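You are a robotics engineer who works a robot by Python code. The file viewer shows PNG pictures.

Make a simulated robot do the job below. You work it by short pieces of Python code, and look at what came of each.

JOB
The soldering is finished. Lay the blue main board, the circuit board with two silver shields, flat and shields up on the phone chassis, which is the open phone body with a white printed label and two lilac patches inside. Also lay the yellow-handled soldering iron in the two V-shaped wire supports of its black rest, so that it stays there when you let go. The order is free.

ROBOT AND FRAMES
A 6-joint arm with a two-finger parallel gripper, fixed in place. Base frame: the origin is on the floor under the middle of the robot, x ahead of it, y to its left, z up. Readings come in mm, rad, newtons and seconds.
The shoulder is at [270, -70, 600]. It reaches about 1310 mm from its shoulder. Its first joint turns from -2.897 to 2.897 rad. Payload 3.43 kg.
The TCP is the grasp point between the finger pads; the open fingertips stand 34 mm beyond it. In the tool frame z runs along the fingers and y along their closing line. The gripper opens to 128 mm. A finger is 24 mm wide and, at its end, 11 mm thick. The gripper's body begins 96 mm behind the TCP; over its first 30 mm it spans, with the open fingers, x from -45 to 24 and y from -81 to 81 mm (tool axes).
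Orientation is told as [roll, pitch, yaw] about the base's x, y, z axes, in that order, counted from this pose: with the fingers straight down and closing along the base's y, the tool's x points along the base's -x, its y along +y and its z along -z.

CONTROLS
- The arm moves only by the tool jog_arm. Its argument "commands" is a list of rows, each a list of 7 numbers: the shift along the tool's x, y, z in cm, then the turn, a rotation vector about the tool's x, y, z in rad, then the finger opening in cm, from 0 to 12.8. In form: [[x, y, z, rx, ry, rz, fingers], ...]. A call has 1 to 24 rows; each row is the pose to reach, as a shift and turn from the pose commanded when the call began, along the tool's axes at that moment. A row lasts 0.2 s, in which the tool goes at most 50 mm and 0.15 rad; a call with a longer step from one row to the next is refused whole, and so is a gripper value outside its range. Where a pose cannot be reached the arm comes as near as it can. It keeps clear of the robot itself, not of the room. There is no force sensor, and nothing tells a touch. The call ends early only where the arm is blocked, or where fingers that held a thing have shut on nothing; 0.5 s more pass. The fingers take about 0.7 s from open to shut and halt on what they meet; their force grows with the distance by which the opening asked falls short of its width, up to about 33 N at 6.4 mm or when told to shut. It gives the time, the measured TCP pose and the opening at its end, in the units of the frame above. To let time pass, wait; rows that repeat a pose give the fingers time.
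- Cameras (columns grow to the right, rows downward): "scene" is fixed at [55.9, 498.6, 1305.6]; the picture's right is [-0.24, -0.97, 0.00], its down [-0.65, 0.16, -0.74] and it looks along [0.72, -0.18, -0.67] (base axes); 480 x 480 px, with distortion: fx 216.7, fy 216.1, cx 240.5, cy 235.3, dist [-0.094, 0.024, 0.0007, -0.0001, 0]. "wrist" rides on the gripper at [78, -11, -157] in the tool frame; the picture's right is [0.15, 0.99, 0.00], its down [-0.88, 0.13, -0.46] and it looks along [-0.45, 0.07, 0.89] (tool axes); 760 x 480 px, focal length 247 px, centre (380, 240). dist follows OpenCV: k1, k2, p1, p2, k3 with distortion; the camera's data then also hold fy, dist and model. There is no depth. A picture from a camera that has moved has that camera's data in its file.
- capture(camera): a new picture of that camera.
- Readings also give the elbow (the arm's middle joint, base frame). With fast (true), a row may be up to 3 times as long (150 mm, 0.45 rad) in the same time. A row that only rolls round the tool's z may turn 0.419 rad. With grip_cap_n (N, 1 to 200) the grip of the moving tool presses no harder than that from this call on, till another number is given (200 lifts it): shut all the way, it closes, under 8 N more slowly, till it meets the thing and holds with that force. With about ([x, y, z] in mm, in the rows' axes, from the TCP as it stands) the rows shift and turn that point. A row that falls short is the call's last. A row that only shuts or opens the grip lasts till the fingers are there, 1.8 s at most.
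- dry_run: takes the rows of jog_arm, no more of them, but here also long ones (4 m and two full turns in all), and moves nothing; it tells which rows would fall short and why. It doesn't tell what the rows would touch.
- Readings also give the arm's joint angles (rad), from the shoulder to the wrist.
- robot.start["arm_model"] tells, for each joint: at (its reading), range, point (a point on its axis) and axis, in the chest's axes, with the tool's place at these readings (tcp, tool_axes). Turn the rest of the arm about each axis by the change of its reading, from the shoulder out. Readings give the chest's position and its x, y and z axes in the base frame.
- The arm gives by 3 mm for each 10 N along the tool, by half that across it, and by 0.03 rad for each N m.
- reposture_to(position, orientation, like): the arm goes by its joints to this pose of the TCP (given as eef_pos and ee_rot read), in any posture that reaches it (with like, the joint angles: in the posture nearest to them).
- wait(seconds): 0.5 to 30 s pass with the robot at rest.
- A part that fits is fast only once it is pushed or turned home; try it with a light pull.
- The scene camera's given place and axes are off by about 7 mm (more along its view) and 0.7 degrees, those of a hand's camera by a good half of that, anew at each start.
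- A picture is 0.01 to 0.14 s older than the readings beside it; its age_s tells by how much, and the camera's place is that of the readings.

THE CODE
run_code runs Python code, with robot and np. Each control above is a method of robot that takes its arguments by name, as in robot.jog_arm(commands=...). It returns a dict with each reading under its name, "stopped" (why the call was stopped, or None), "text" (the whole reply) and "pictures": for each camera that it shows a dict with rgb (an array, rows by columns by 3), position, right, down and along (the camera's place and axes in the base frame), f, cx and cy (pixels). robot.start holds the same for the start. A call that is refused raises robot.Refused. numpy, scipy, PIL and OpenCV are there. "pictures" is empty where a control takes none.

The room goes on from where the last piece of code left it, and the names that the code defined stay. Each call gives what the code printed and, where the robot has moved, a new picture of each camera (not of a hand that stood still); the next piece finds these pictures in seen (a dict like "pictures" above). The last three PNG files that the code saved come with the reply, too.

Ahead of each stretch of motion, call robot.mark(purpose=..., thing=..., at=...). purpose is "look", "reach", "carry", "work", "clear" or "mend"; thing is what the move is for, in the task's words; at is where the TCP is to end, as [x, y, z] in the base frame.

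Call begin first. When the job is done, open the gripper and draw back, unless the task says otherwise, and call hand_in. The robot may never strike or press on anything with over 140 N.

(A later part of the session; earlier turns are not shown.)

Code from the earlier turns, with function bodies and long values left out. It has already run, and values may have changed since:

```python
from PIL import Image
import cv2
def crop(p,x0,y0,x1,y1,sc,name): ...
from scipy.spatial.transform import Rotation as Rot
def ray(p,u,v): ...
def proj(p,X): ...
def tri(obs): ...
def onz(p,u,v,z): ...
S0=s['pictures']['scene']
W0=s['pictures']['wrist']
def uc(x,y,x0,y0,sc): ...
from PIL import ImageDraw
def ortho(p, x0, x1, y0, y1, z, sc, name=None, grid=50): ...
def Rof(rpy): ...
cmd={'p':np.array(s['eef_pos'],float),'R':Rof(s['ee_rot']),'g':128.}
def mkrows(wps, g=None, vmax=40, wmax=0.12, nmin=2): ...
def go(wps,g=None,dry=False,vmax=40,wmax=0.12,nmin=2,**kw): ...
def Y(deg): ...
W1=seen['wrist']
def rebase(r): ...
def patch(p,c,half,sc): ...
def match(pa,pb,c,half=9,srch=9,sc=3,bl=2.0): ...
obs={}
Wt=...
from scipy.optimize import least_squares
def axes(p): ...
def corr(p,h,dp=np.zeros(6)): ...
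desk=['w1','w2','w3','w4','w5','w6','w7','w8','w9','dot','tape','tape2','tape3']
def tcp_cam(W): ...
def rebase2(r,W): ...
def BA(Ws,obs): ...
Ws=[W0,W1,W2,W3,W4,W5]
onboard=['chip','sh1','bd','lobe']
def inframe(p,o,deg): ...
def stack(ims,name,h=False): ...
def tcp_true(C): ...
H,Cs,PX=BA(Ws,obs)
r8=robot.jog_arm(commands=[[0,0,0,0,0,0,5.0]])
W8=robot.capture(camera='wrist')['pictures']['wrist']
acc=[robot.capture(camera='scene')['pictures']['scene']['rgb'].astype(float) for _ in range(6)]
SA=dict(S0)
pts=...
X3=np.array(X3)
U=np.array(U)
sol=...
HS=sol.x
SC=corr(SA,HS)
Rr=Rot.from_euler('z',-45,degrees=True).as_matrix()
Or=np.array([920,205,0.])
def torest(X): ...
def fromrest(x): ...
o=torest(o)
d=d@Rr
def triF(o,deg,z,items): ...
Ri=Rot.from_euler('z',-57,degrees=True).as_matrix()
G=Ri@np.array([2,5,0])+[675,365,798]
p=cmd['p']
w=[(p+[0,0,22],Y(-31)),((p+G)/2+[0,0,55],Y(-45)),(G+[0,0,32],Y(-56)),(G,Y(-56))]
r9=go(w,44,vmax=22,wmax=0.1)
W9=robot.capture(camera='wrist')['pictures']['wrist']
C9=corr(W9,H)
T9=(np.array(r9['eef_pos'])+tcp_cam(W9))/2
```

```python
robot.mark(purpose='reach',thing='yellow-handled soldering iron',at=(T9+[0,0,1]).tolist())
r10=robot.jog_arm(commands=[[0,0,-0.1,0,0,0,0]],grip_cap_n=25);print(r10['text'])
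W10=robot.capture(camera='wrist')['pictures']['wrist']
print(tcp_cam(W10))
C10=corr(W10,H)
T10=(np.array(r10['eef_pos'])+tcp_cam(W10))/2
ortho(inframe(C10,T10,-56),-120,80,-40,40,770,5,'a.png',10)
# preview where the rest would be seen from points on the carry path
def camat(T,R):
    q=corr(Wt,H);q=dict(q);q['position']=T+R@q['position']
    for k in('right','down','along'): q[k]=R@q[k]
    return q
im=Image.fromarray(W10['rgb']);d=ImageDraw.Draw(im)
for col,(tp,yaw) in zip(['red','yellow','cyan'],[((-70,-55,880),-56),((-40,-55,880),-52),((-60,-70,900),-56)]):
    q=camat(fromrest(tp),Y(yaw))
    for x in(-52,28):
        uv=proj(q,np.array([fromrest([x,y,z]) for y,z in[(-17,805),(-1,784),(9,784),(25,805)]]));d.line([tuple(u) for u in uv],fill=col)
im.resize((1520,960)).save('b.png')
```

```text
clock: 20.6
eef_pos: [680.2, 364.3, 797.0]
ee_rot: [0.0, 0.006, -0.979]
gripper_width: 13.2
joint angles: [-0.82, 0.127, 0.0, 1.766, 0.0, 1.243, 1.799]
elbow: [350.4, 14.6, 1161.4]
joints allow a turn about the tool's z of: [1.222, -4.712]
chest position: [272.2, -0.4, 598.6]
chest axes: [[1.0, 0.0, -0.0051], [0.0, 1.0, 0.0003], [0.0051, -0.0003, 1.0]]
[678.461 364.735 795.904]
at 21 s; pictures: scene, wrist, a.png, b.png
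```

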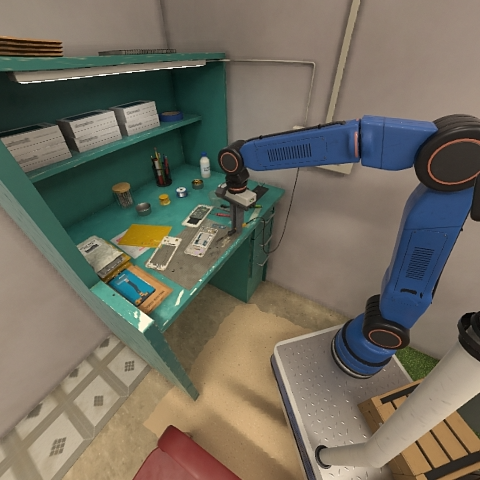

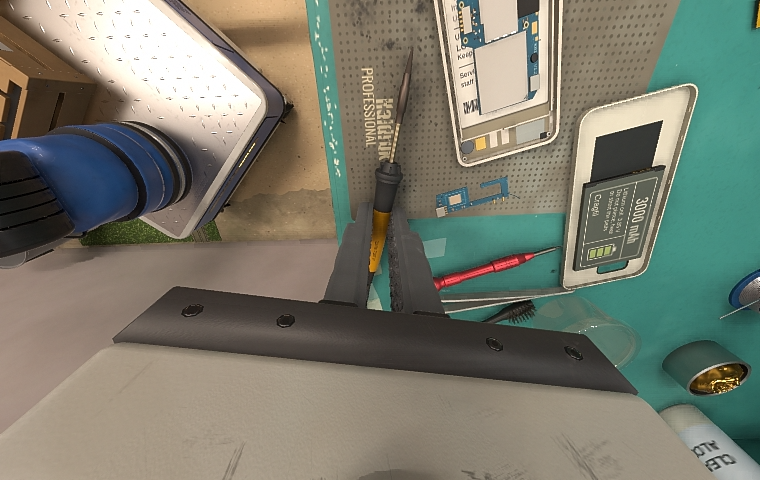

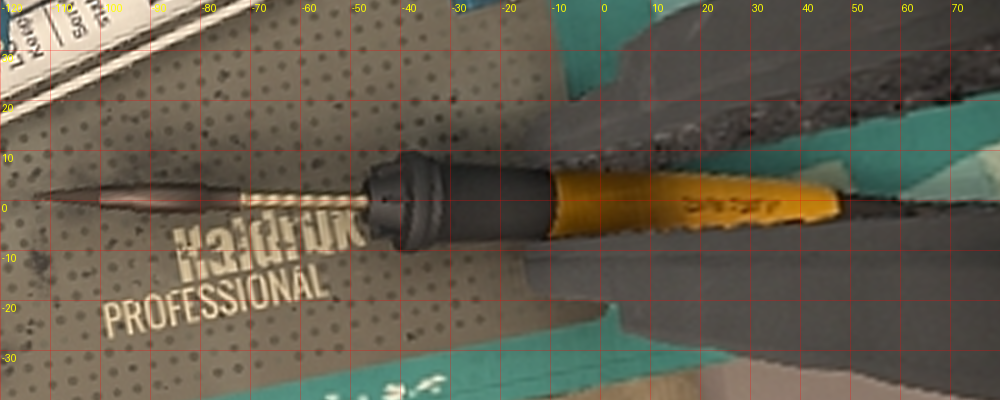

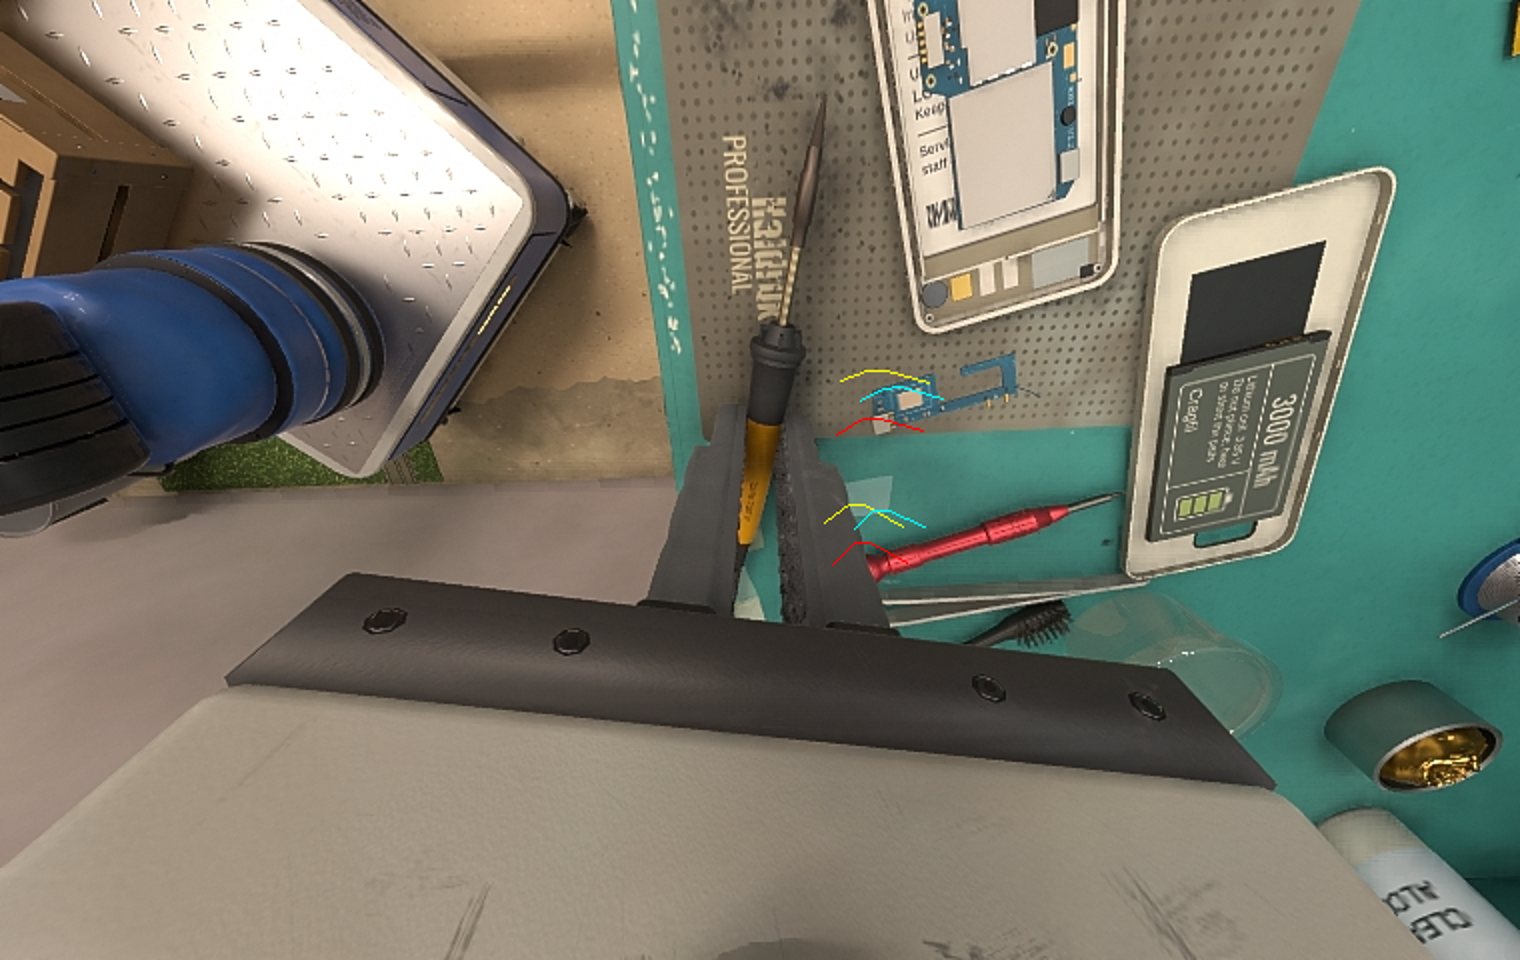

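```python
rebase2(r10,W10);cmd['g']=0.
p=cmd['p'];print(torest(p))
robot.mark(purpose='carry',thing='yellow-handled soldering iron',at=fromrest([-5,4,818]).tolist())
w=[(p+[0,0,25],Y(-56)),(fromrest([-200,-78,878]),Y(-57)),(fromrest([-50,-68,882]),Y(-55))]
go(w,0,vmax=22,dry=True)
r11=go(w,0,vmax=22,wmax=0.1)
W11=robot.capture(camera='wrist')['pictures']['wrist'];S11=robot.capture(camera='scene')['pictures']['scene']
print(tcp_cam(W11))
crop(W11,360,140,520,300,6,'a.png')
crop(S11,215,125,335,275,7,'b.png')
```

```text
[-282.975  -57.383  796.452]
18 every row is in reach
clock: 22.7
eef_pos: [725.7, 288.4, 878.8]
ee_rot: [0.001, 0.006, -0.992]
gripper_width: 6.8
joint angles: [-0.672, 0.075, 0.0, 1.66, 0.002, 1.401, 1.663]
elbow: [337.5, -16.7, 1164.9]
joints allow a turn about the tool's z of: [1.222, -4.538]
chest position: [272.2, -0.3, 598.6]
chest axes: [[1.0, 0.0003, -0.0051], [-0.0003, 1.0, 0.0004], [0.0051, -0.0004, 1.0]]
stopped in row 9: the held thing left the tool; the commanded pose is now the measured one
cmd [836.561 192.272 882.   ]
[726.003 289.245 879.341]
at 23 s; pictures: scene, wrist, a.png, b.png
```

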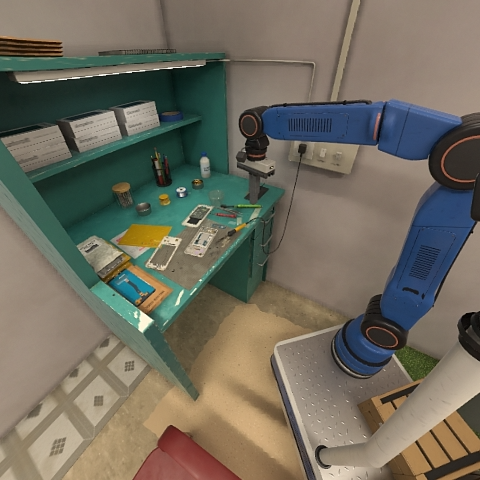

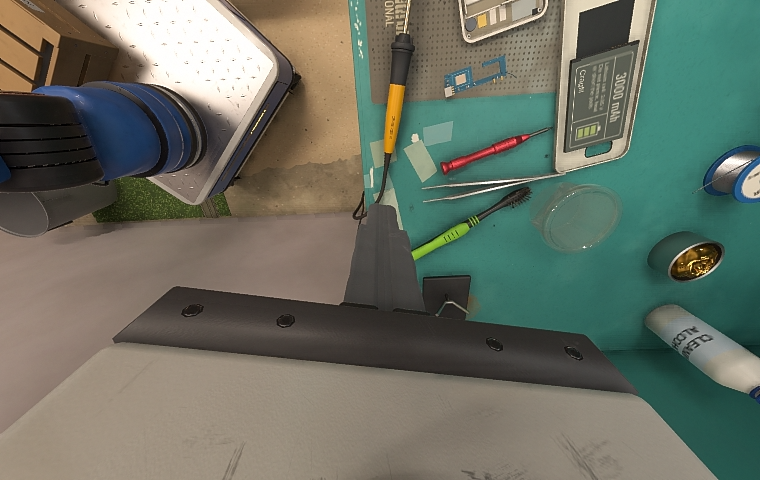

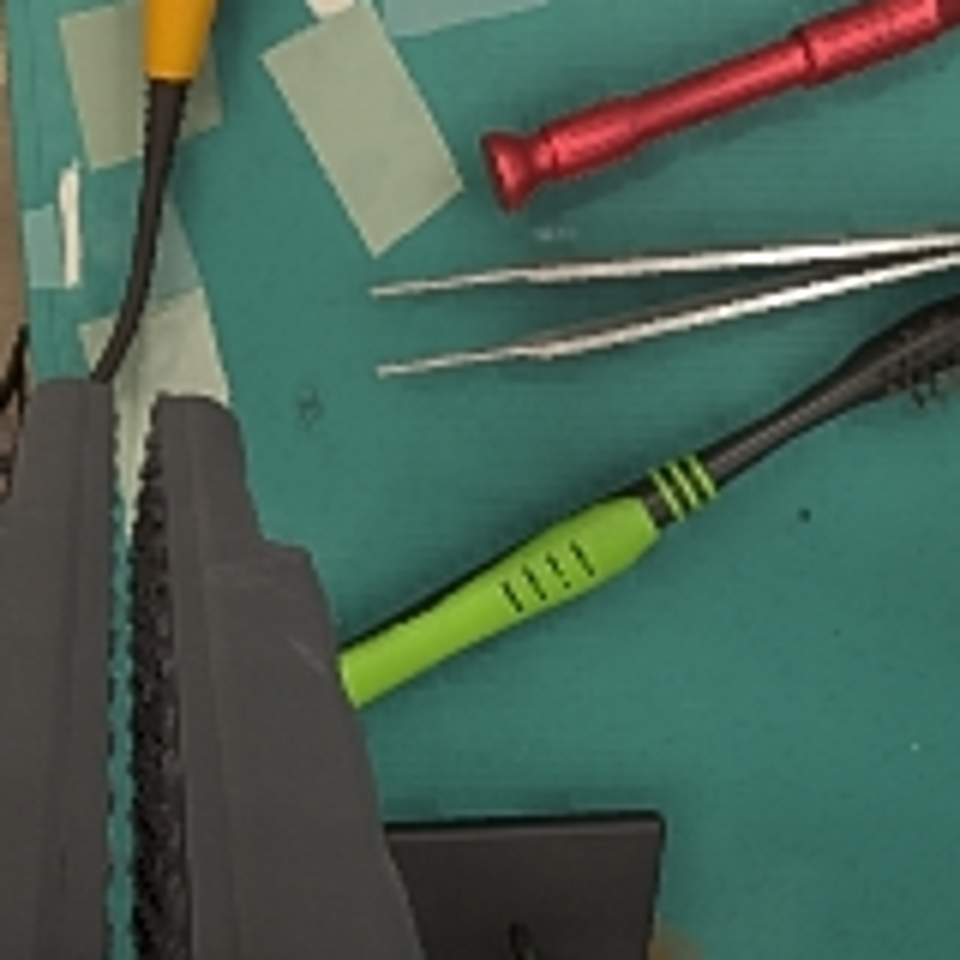

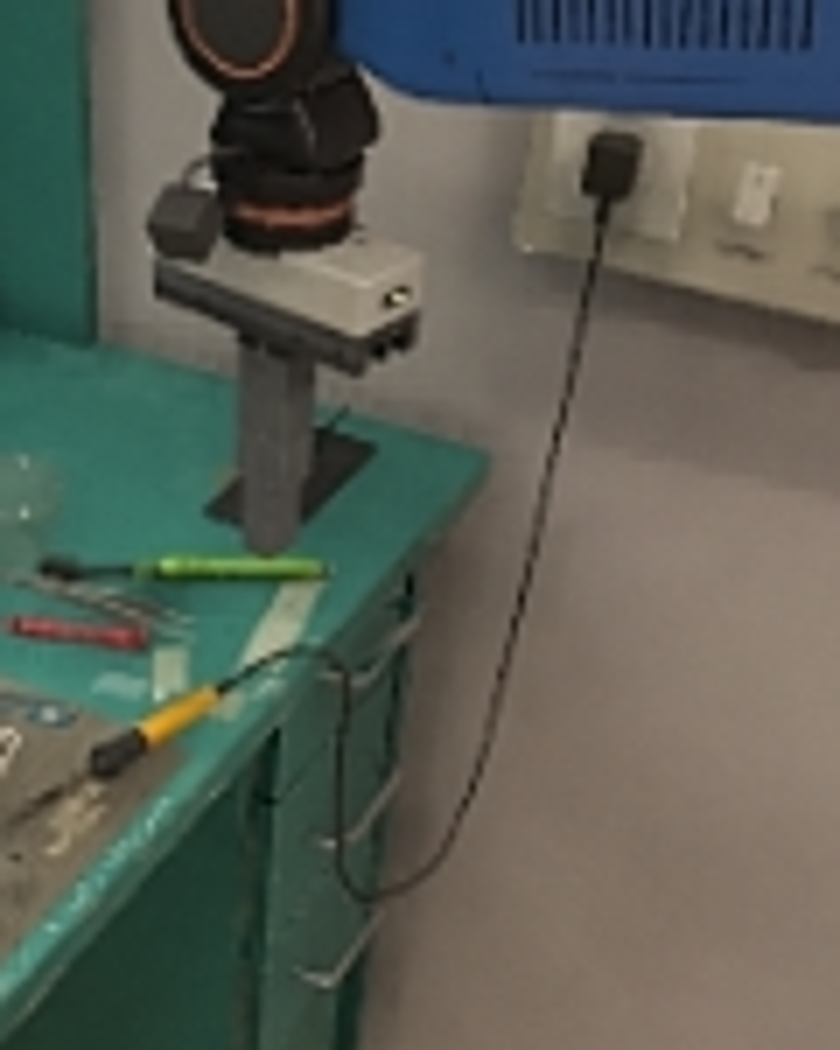

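```python
W11=seen['wrist'];C11=corr(W11,H)
stack([ortho(inframe(C,(675,365),-57),-115,115,-25,25,770,5,None,10) for C in (C9,C10,C11)],'a.png')
a=Image.fromarray(W10['rgb'][150:310,330:440]).resize((660,960),Image.BICUBIC);b=Image.fromarray(W9['rgb'][150:310,330:440]).resize((660,960),Image.BICUBIC)
stack([a,b],'b.png',True)
S12=seen['scene']
stack([Image.fromarray(p['rgb'][205:260,215:285]).resize((700,550),Image.BICUBIC) for p in (SA,S12)],'c.png',True)
print(r10['pictures'].keys(),r11['pictures'].keys())
```

```text
dict_keys([]) dict_keys([])
at 23 s; pictures: a.png, b.png, c.png
```

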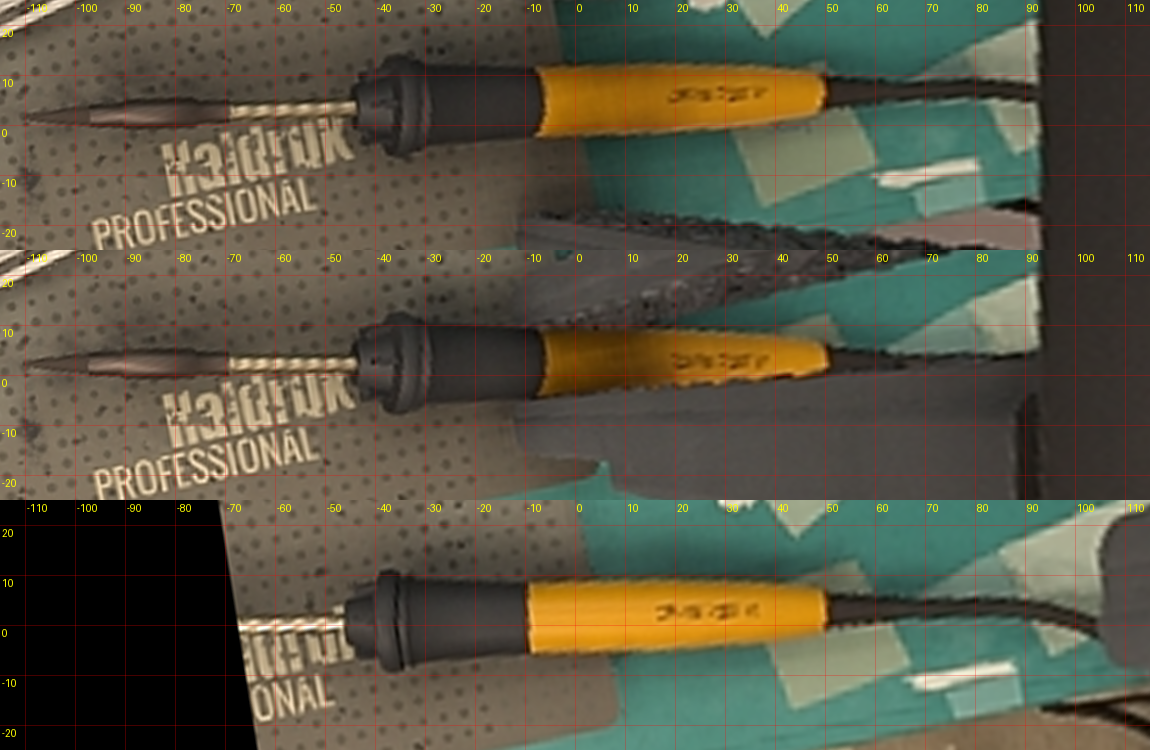

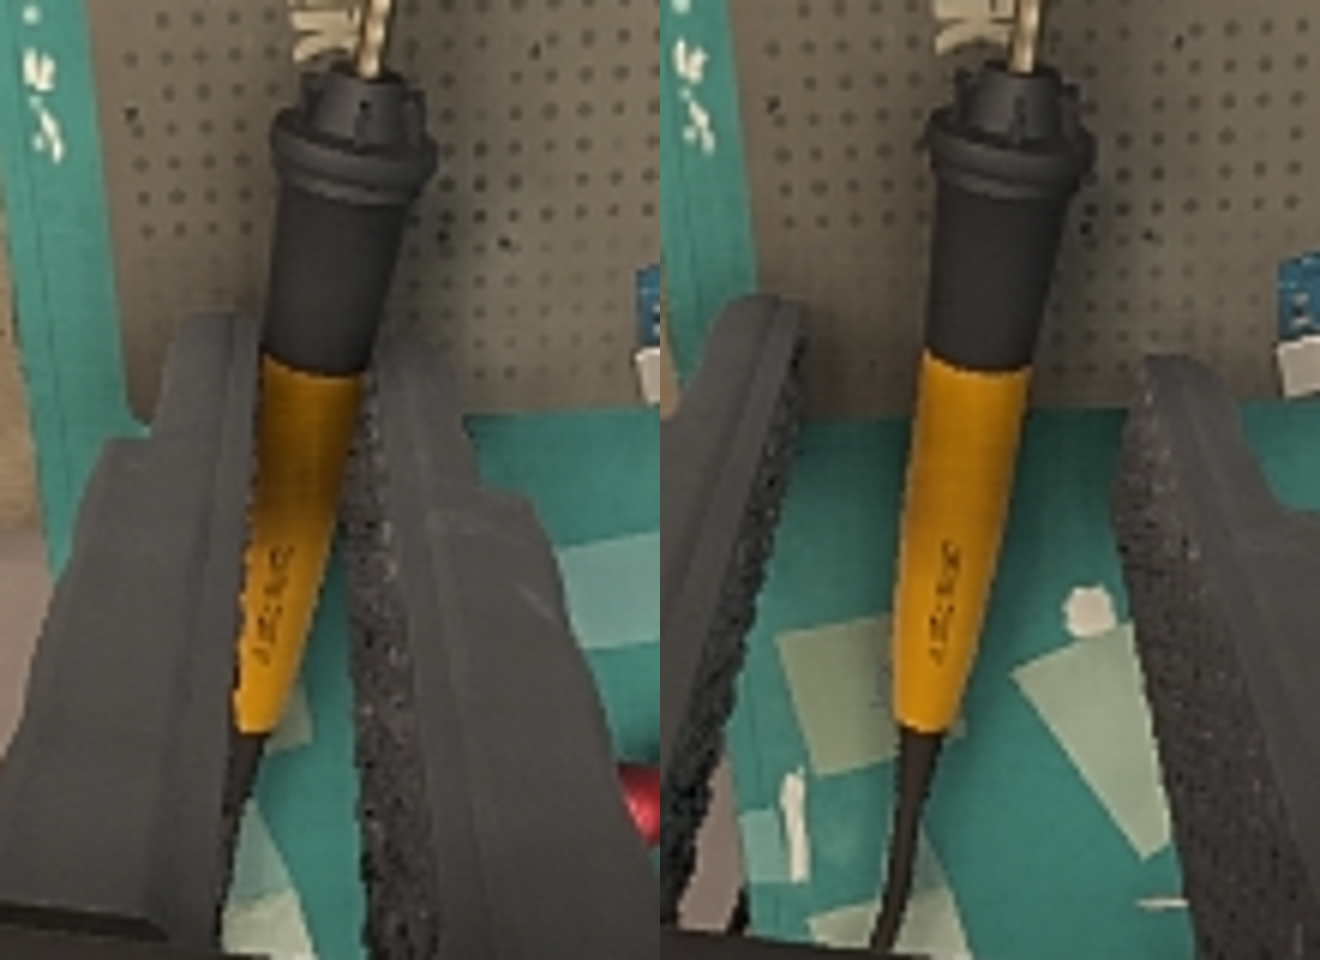

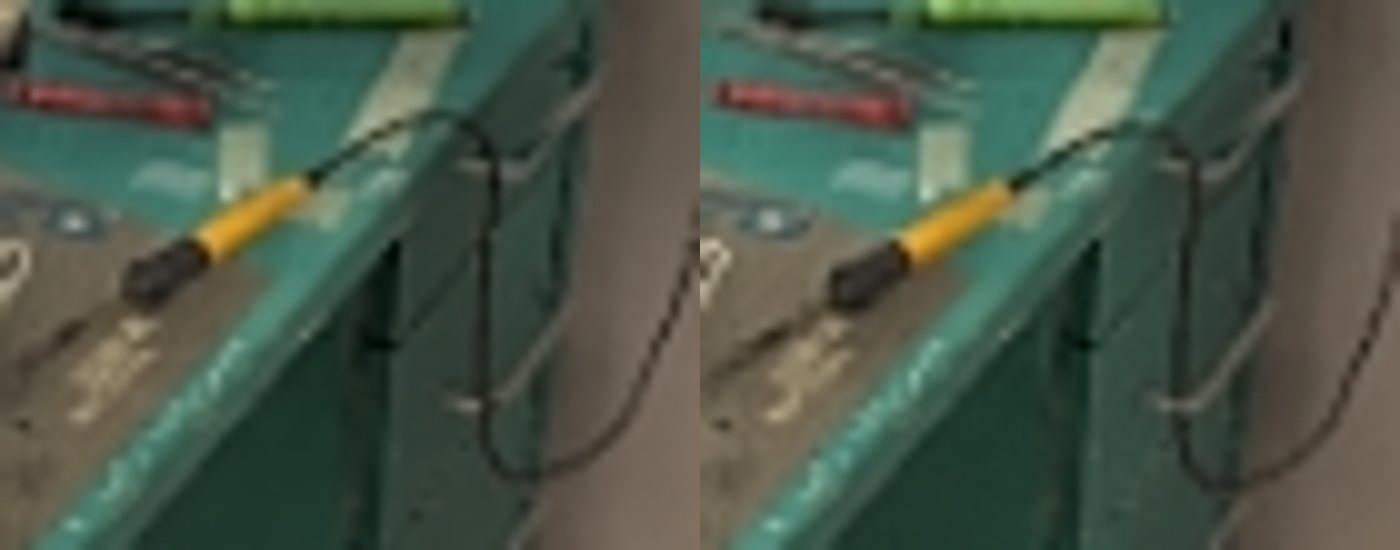

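```python
rebase2(r11,W11);cmd['g']=20.
p=cmd['p']
G=Ri@np.array([2,1.8,0])+[675,365,797.5]
robot.mark(purpose='mend',thing='yellow-handled soldering iron',at=G.tolist())
w=[(G+[3,-4,36],Y(-55.6)),(G,Y(-55.6))]
rows,_=mkrows(w,40,vmax=20)
for q in rows: q[6]=4.0
r12=robot.jog_arm(commands=rows,grip_cap_n=200);print(r12['text'],G)
W12=robot.capture(camera='wrist')['pictures']['wrist']
print(tcp_cam(W12))
C12=corr(W12,H)
ortho(inframe(C12,tcp_cam(W12),-55.6),-120,80,-40,40,770,5,'a.png',10)
```

```text
clock: 25.3
eef_pos: [678.0, 364.7, 797.3]
ee_rot: [-0.002, -0.002, -0.969]
gripper_width: 40.1
joint angles: [-0.824, 0.126, 0.0, 1.768, -0.005, 1.246, 1.796]
elbow: [348.0, 18.1, 1162.8]
joints allow a turn about the tool's z of: [1.222, -4.712]
chest position: [272.2, -0.3, 598.6]
chest axes: [[1.0, 0.0001, -0.0052], [-0.0001, 1.0, 0.0002], [0.0052, -0.0002, 1.0]] [677.599 364.303 797.5  ]
[676.802 363.312 796.117]
at 25 s; pictures: scene, wrist, a.png
```

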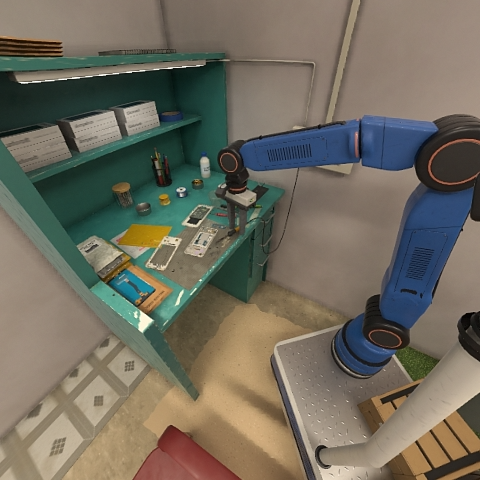

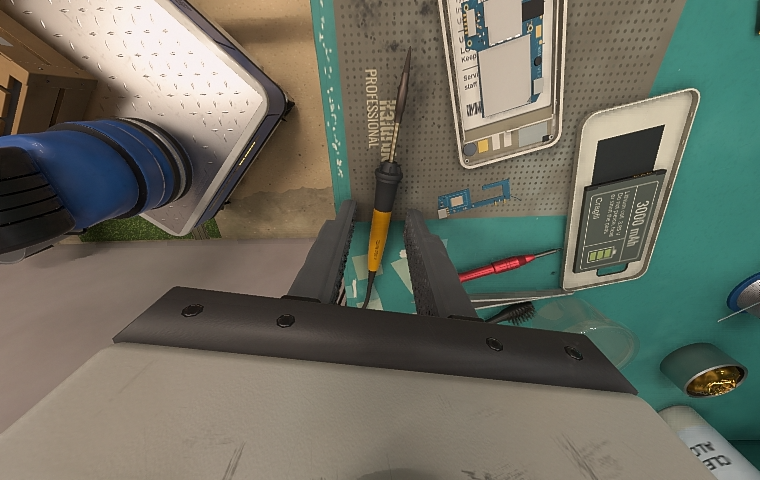

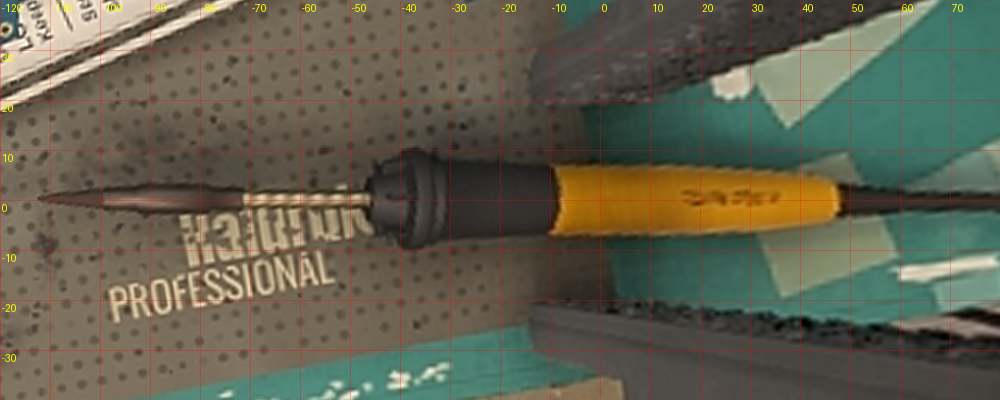

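```python
robot.mark(purpose='mend',thing='yellow-handled soldering iron',at=r12['eef_pos'])
r13=robot.jog_arm(commands=[[0,0,0,0,0,0,0]]);print(r13['text'])
c=robot.capture(camera='wrist');W13=c['pictures']['wrist'];print(c['text'])
a=Image.fromarray(W10['rgb'][150:310,330:440]).resize((660,960),Image.BICUBIC);b=Image.fromarray(W13['rgb'][150:310,330:440]).resize((660,960),Image.BICUBIC)
stack([a,b],'b.png',True)
```

```text
clock: 26.0
eef_pos: [677.9, 364.8, 797.7]
ee_rot: [-0.002, 0.0, -0.969]
gripper_width: 13.1
joint angles: [-0.824, 0.126, 0.0, 1.766, -0.003, 1.248, 1.796]
elbow: [348.0, 18.1, 1162.8]
joints allow a turn about the tool's z of: [1.222, -4.712]
chest position: [272.2, -0.3, 598.6]
chest axes: [[1.0, 0.0, -0.0052], [0.0, 1.0, 0.0002], [0.0052, -0.0002, 1.0]]
taken
at 26 s; pictures: scene, wrist, b.png
```

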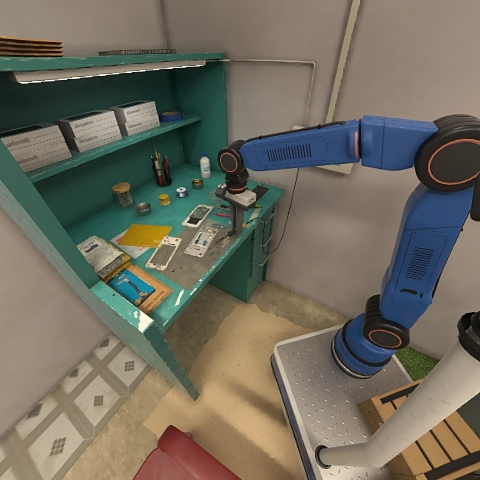

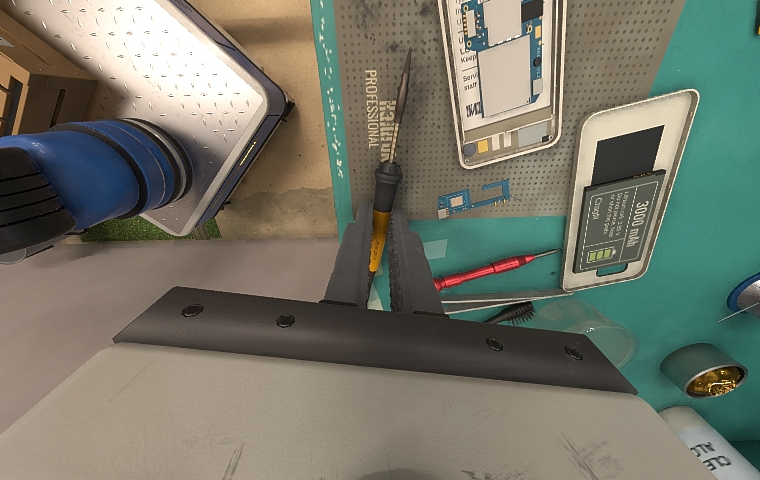

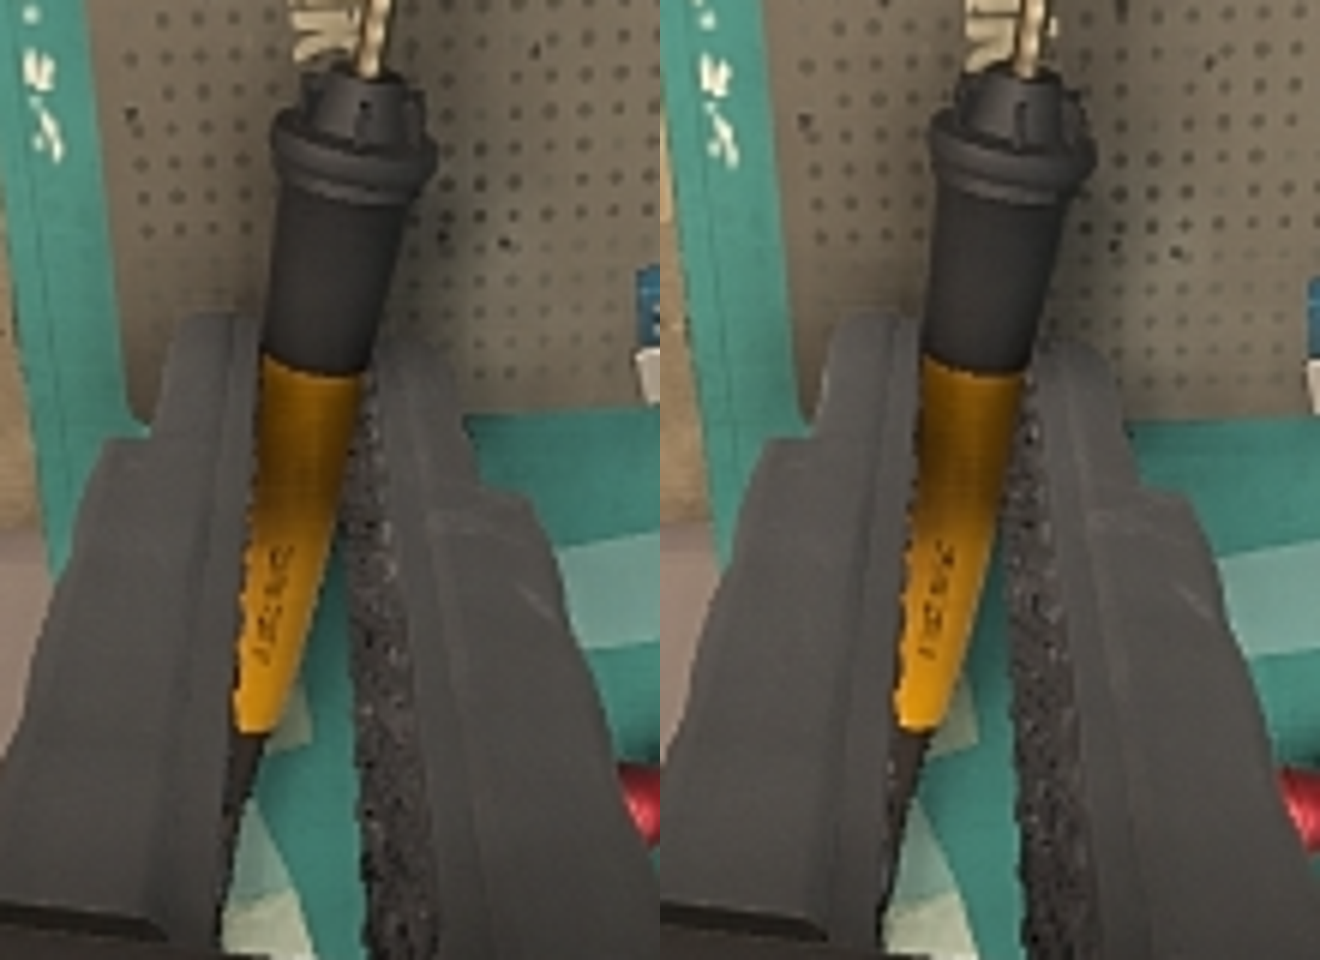

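```python
rebase2(r13,W13);cmd['g']=0.
T13=cmd['p'].copy()
robot.mark(purpose='carry',thing='yellow-handled soldering iron',at=fromrest([-5,4,818]).tolist())
r14=go([(T13+[0,0,25],cmd['R'])],0,vmax=10)
W14=robot.capture(camera='wrist')['pictures']['wrist'];S14=robot.capture(camera='scene')['pictures']['scene']
a=Image.fromarray(W13['rgb'][30:310,330:440]).resize((440,1120),Image.BICUBIC);b=Image.fromarray(W14['rgb'][30:310,330:440]).resize((440,1120),Image.BICUBIC)
stack([a,b],'b.png',True)
crop(S14,200,170,310,270,8,'a.png')
```

```text
clock: 27.2
eef_pos: [678.1, 363.7, 821.2]
ee_rot: [-0.002, 0.0, -0.969]
gripper_width: 13.0
joint angles: [-0.824, 0.117, 0.0, 1.726, -0.003, 1.297, 1.794]
elbow: [344.7, 13.0, 1163.6]
joints allow a turn about the tool's z of: [1.222, -4.712]
chest position: [272.2, -0.3, 598.6]
chest axes: [[1.0, 0.0, -0.0052], [0.0, 1.0, 0.0002], [0.0052, -0.0002, 1.0]]
cmd [677.354 364.091 822.116]
at 27 s; pictures: scene, wrist, b.png, a.png
```

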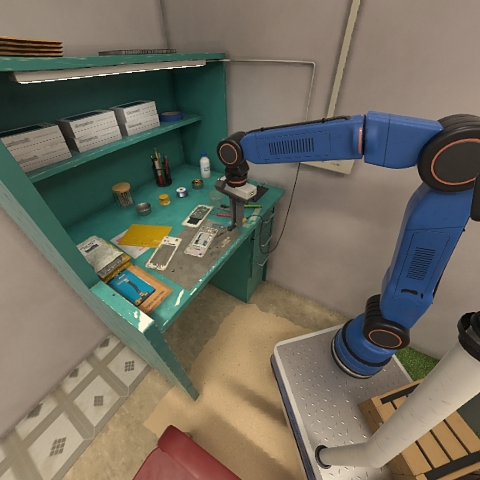

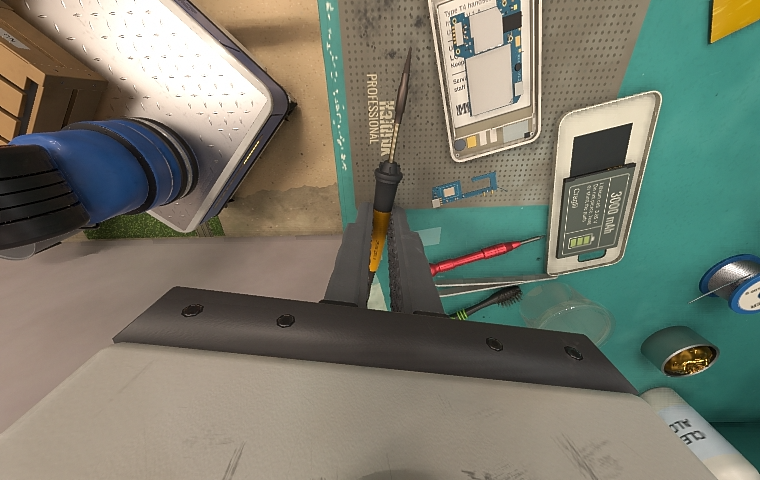

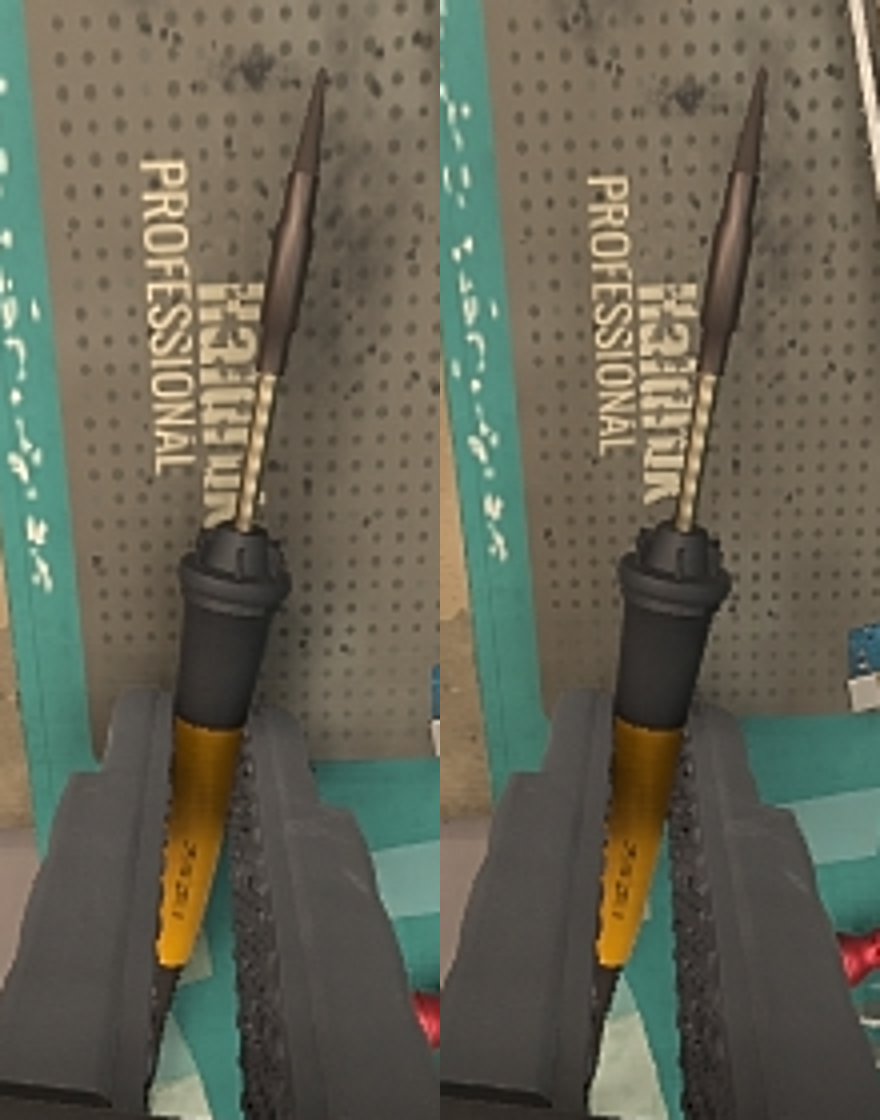

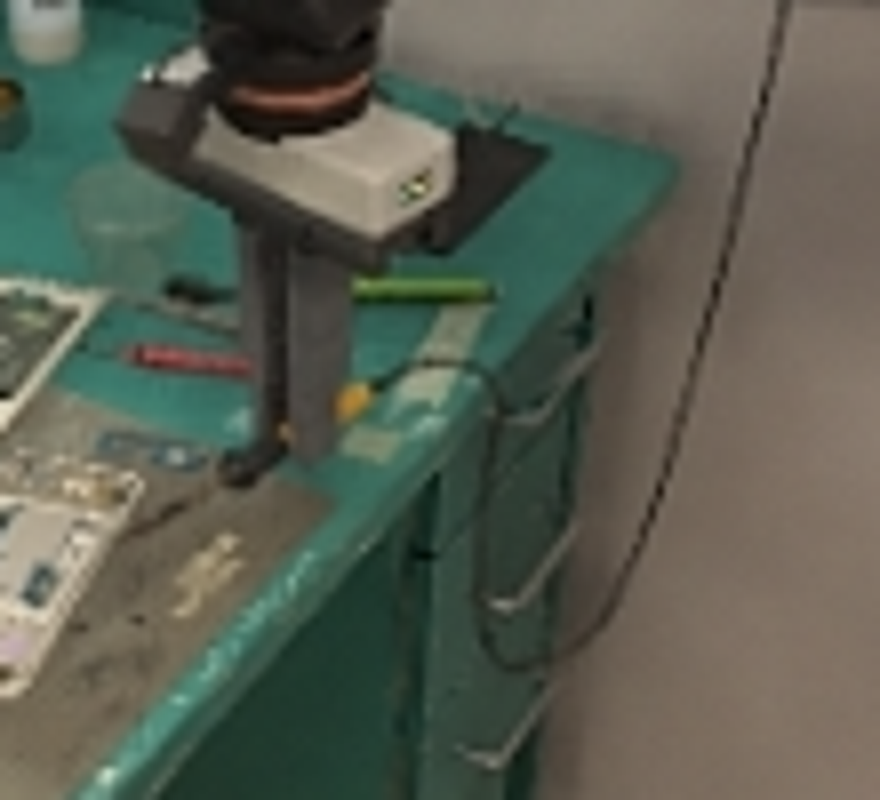

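```python
rebase2(r14,W14);cmd['g']=0.
robot.mark(purpose='carry',thing='yellow-handled soldering iron',at=fromrest([-5,4,818]).tolist())
w=[(fromrest([-200,-82,868]),Y(-57)),(fromrest([-55,-68,880]),Y(-55))]
r15=go(w,0,vmax=20,wmax=0.1)
W15=robot.capture(camera='wrist')['pictures']['wrist'];S15=robot.capture(camera='scene')['pictures']['scene']
print(tcp_cam(W15))
crop(W15,360,140,520,300,6,'a.png')
crop(S15,215,125,335,285,6,'b.png')
```

```text
clock: 31.2
eef_pos: [831.8, 195.4, 879.3]
ee_rot: [0.006, -0.006, -0.957]
gripper_width: 13.0
joint angles: [-0.447, 0.143, 0.0, 1.571, -0.005, 1.419, 1.407]
elbow: [384.5, -15.0, 1158.7]
joints allow a turn about the tool's z of: [1.571, -4.363]
chest position: [272.2, -0.5, 598.5]
chest axes: [[1.0, 0.0, -0.0053], [0.0, 1.0, 0.0004], [0.0053, -0.0004, 1.0]]
cmd [833.026 195.808 880.   ]
[831.429 196.002 880.108]
at 31 s; pictures: scene, wrist, a.png, b.png
```

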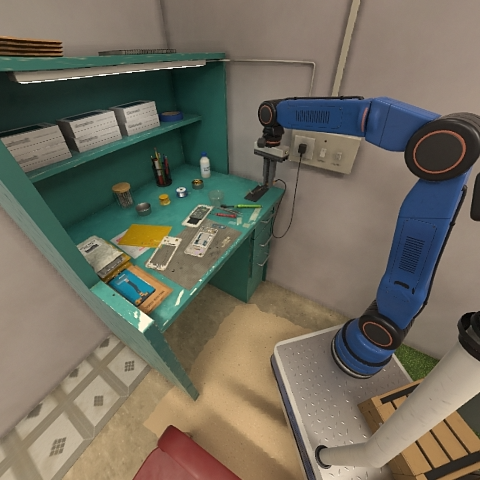

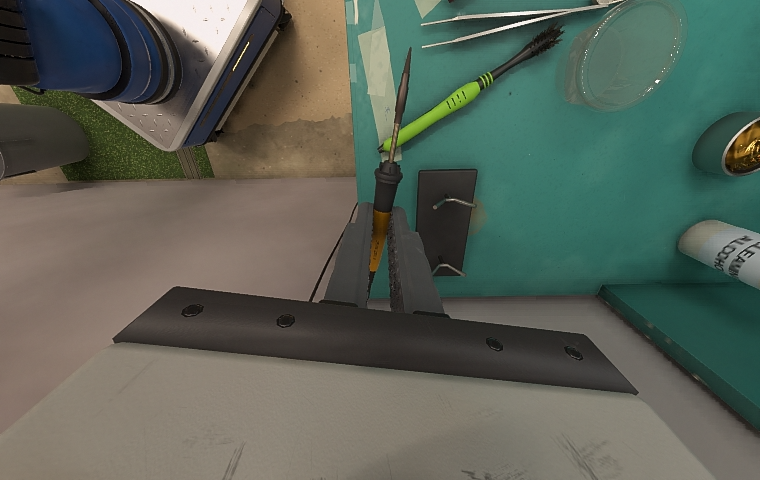

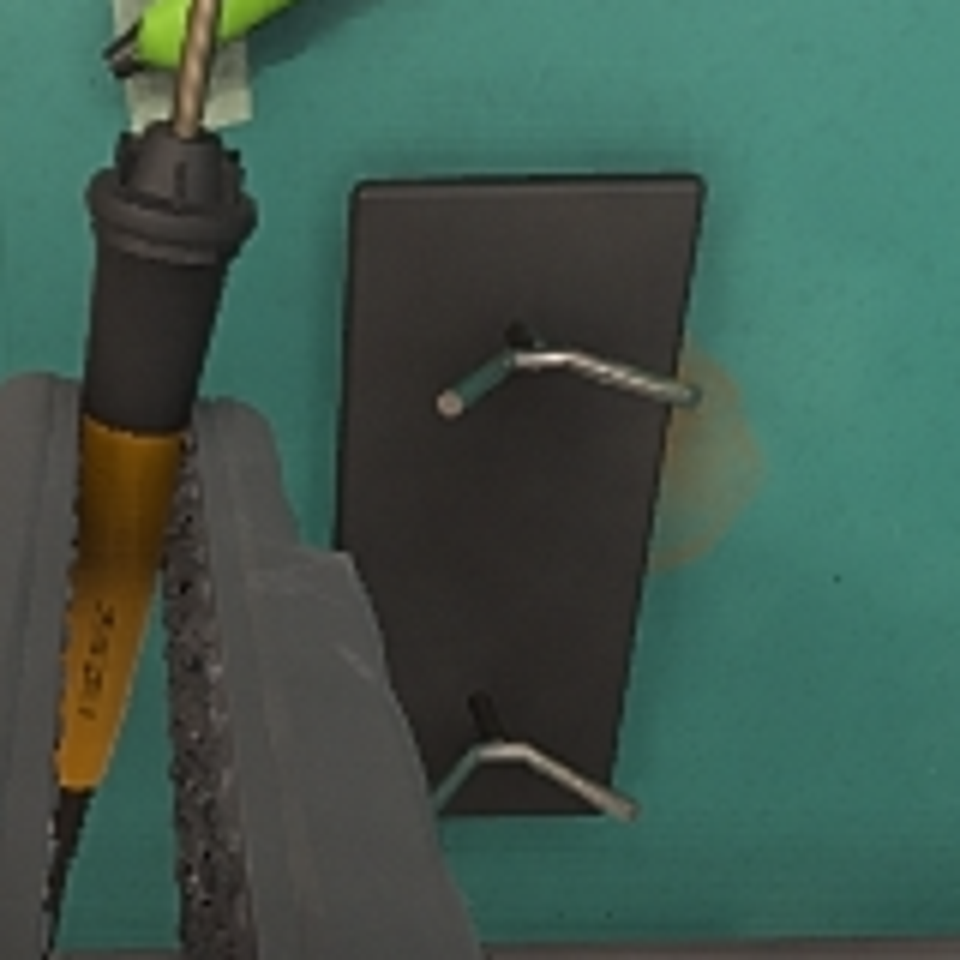

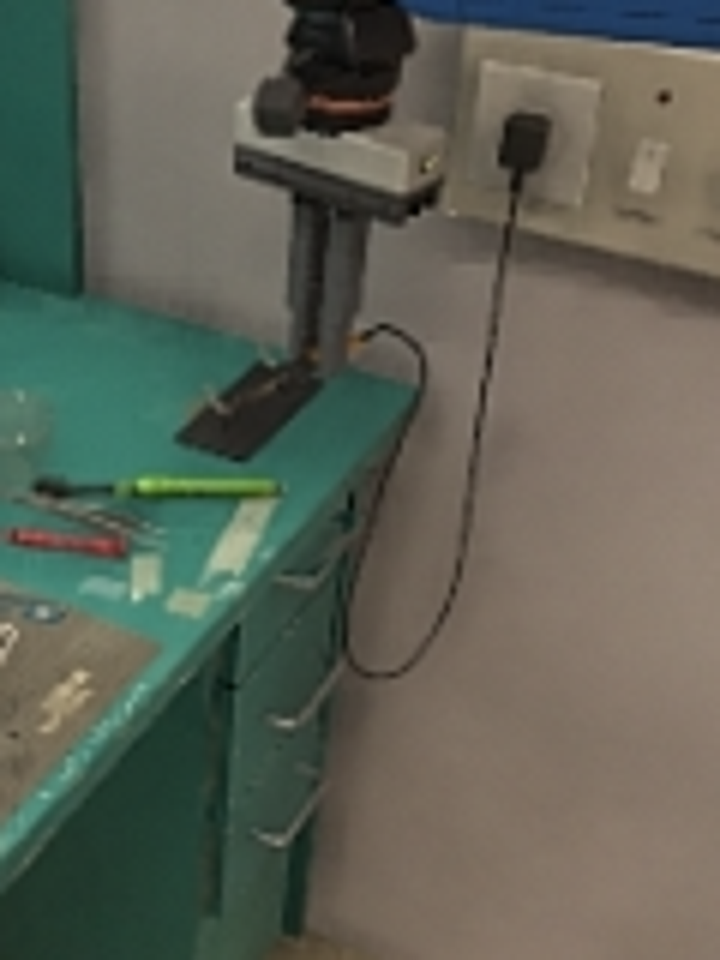

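```python
Ws=Ws[:7]+[W9,W11,W12,W14,W15]   # 7,8,9,10,11
Cn=Cs[:7]+[corr(W,H) for W in Ws[7:]]
mask=np.zeros((480,760),'u1');cv2.fillPoly(mask,[np.array([(0,425),(100,335),(170,280),(270,290),(335,190),(430,200),(500,315),(595,325),(650,390),(730,480),(0,480)])],1)
def vis(C,c):
    uv=proj(C,np.array([c+[a,b,0] for a in(-8,8) for b in(-8,8)]))
    return all(0<u<759 and 0<v<479 and not mask[int(v),int(u)] for u,v in uv)
new={'tapeE':(803,224,759.6),'tapeF':(812,247,759.6),'plA':fromrest([-78,-26,762]),'plB':fromrest([-78,36,762]),'twt':(764,318,763),'brr':(836,334,770),'sd':(762,352,766),'tape4':(717,336,759.6),'tape5':(745,374,759.6)}
desk+=['tape4','tape5']
for k,c in new.items():
    PX[k]=np.array(c,float);obs[k]={1:proj(Cs[1],PX[k])[0]}
for k in list(obs):
    if k in onboard+['lil1','cam','gold','org','rimA','rimB','rimC','lil2']: continue
    c=onz(Cs[1],*obs[k][1],PX[k][2])
    for i in range(7,12):
        if not vis(Cn[i],c): continue
        q,m=match(Cs[1],Cn[i],c,srch=5,half=7)
        if m>0.9: obs[k][i]=proj(Cn[i],q)[0];print(k,i,(q-c)[:2],round(m,2),end='; ')
    if len(obs[k])<2: del obs[k]
H,Cs,PX=BA(Ws,obs)
C11=Cs[8];C15=Cs[11]
print(torest(tcp_true(C15)[0]))
crop(W11,415,268,480,328,14,'a.png')
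crop(W15,410,160,490,285,9,'b.png')
ortho(inframe(C15,(920,205),-45),-110,110,-60,70,765,5,'c.png',10)
```

```text
txt1 7 [-1.463  0.75 ] 0.95; txt1 9 [-0.913 -0.543] 0.94; txt1 10 [-1.155  0.313] 0.94; txt2 7 [-1.396  0.696] 0.94; txt2 9 [-0.759 -0.586] 0.93; txt2 10 [-0.987  0.035] 0.91; dot 8 [-0.759 -0.347] 0.99; tape 8 [-0.931 -0.071] 0.95; tape2 8 [-0.729  0.098] 0.99; tape3 8 [-1.151 -0.652] 0.99; matc2 8 [-0.012  0.607] 0.98; sub 7 [-1.276  0.666] 0.97; sub 8 [0.084 1.628] 0.97; sub 9 [-0.019 -0.091] 0.98; sub 10 [0.088 0.685] 0.98; w9 8 [-1.087 -0.461] 0.98; plA 11 [-0.518 -0.836] 0.95; plB 11 [0.223 0.47 ] 0.95; brr 8 [ 0.519 -0.424] 0.92; tape5 8 [-0.641 -0.127] 0.99; 54.76653805405458 [ -0.245   0.583   3.107  -0.004   0.     -0.005 759.654 761.062  11.276
   0.512] [0.305 0.39  0.502 0.001 0.001 0.001 0.38  0.295 0.268 0.229]
[-56.304 -68.973 879.964]
at 31 s; pictures: a.png, b.png, c.png
```

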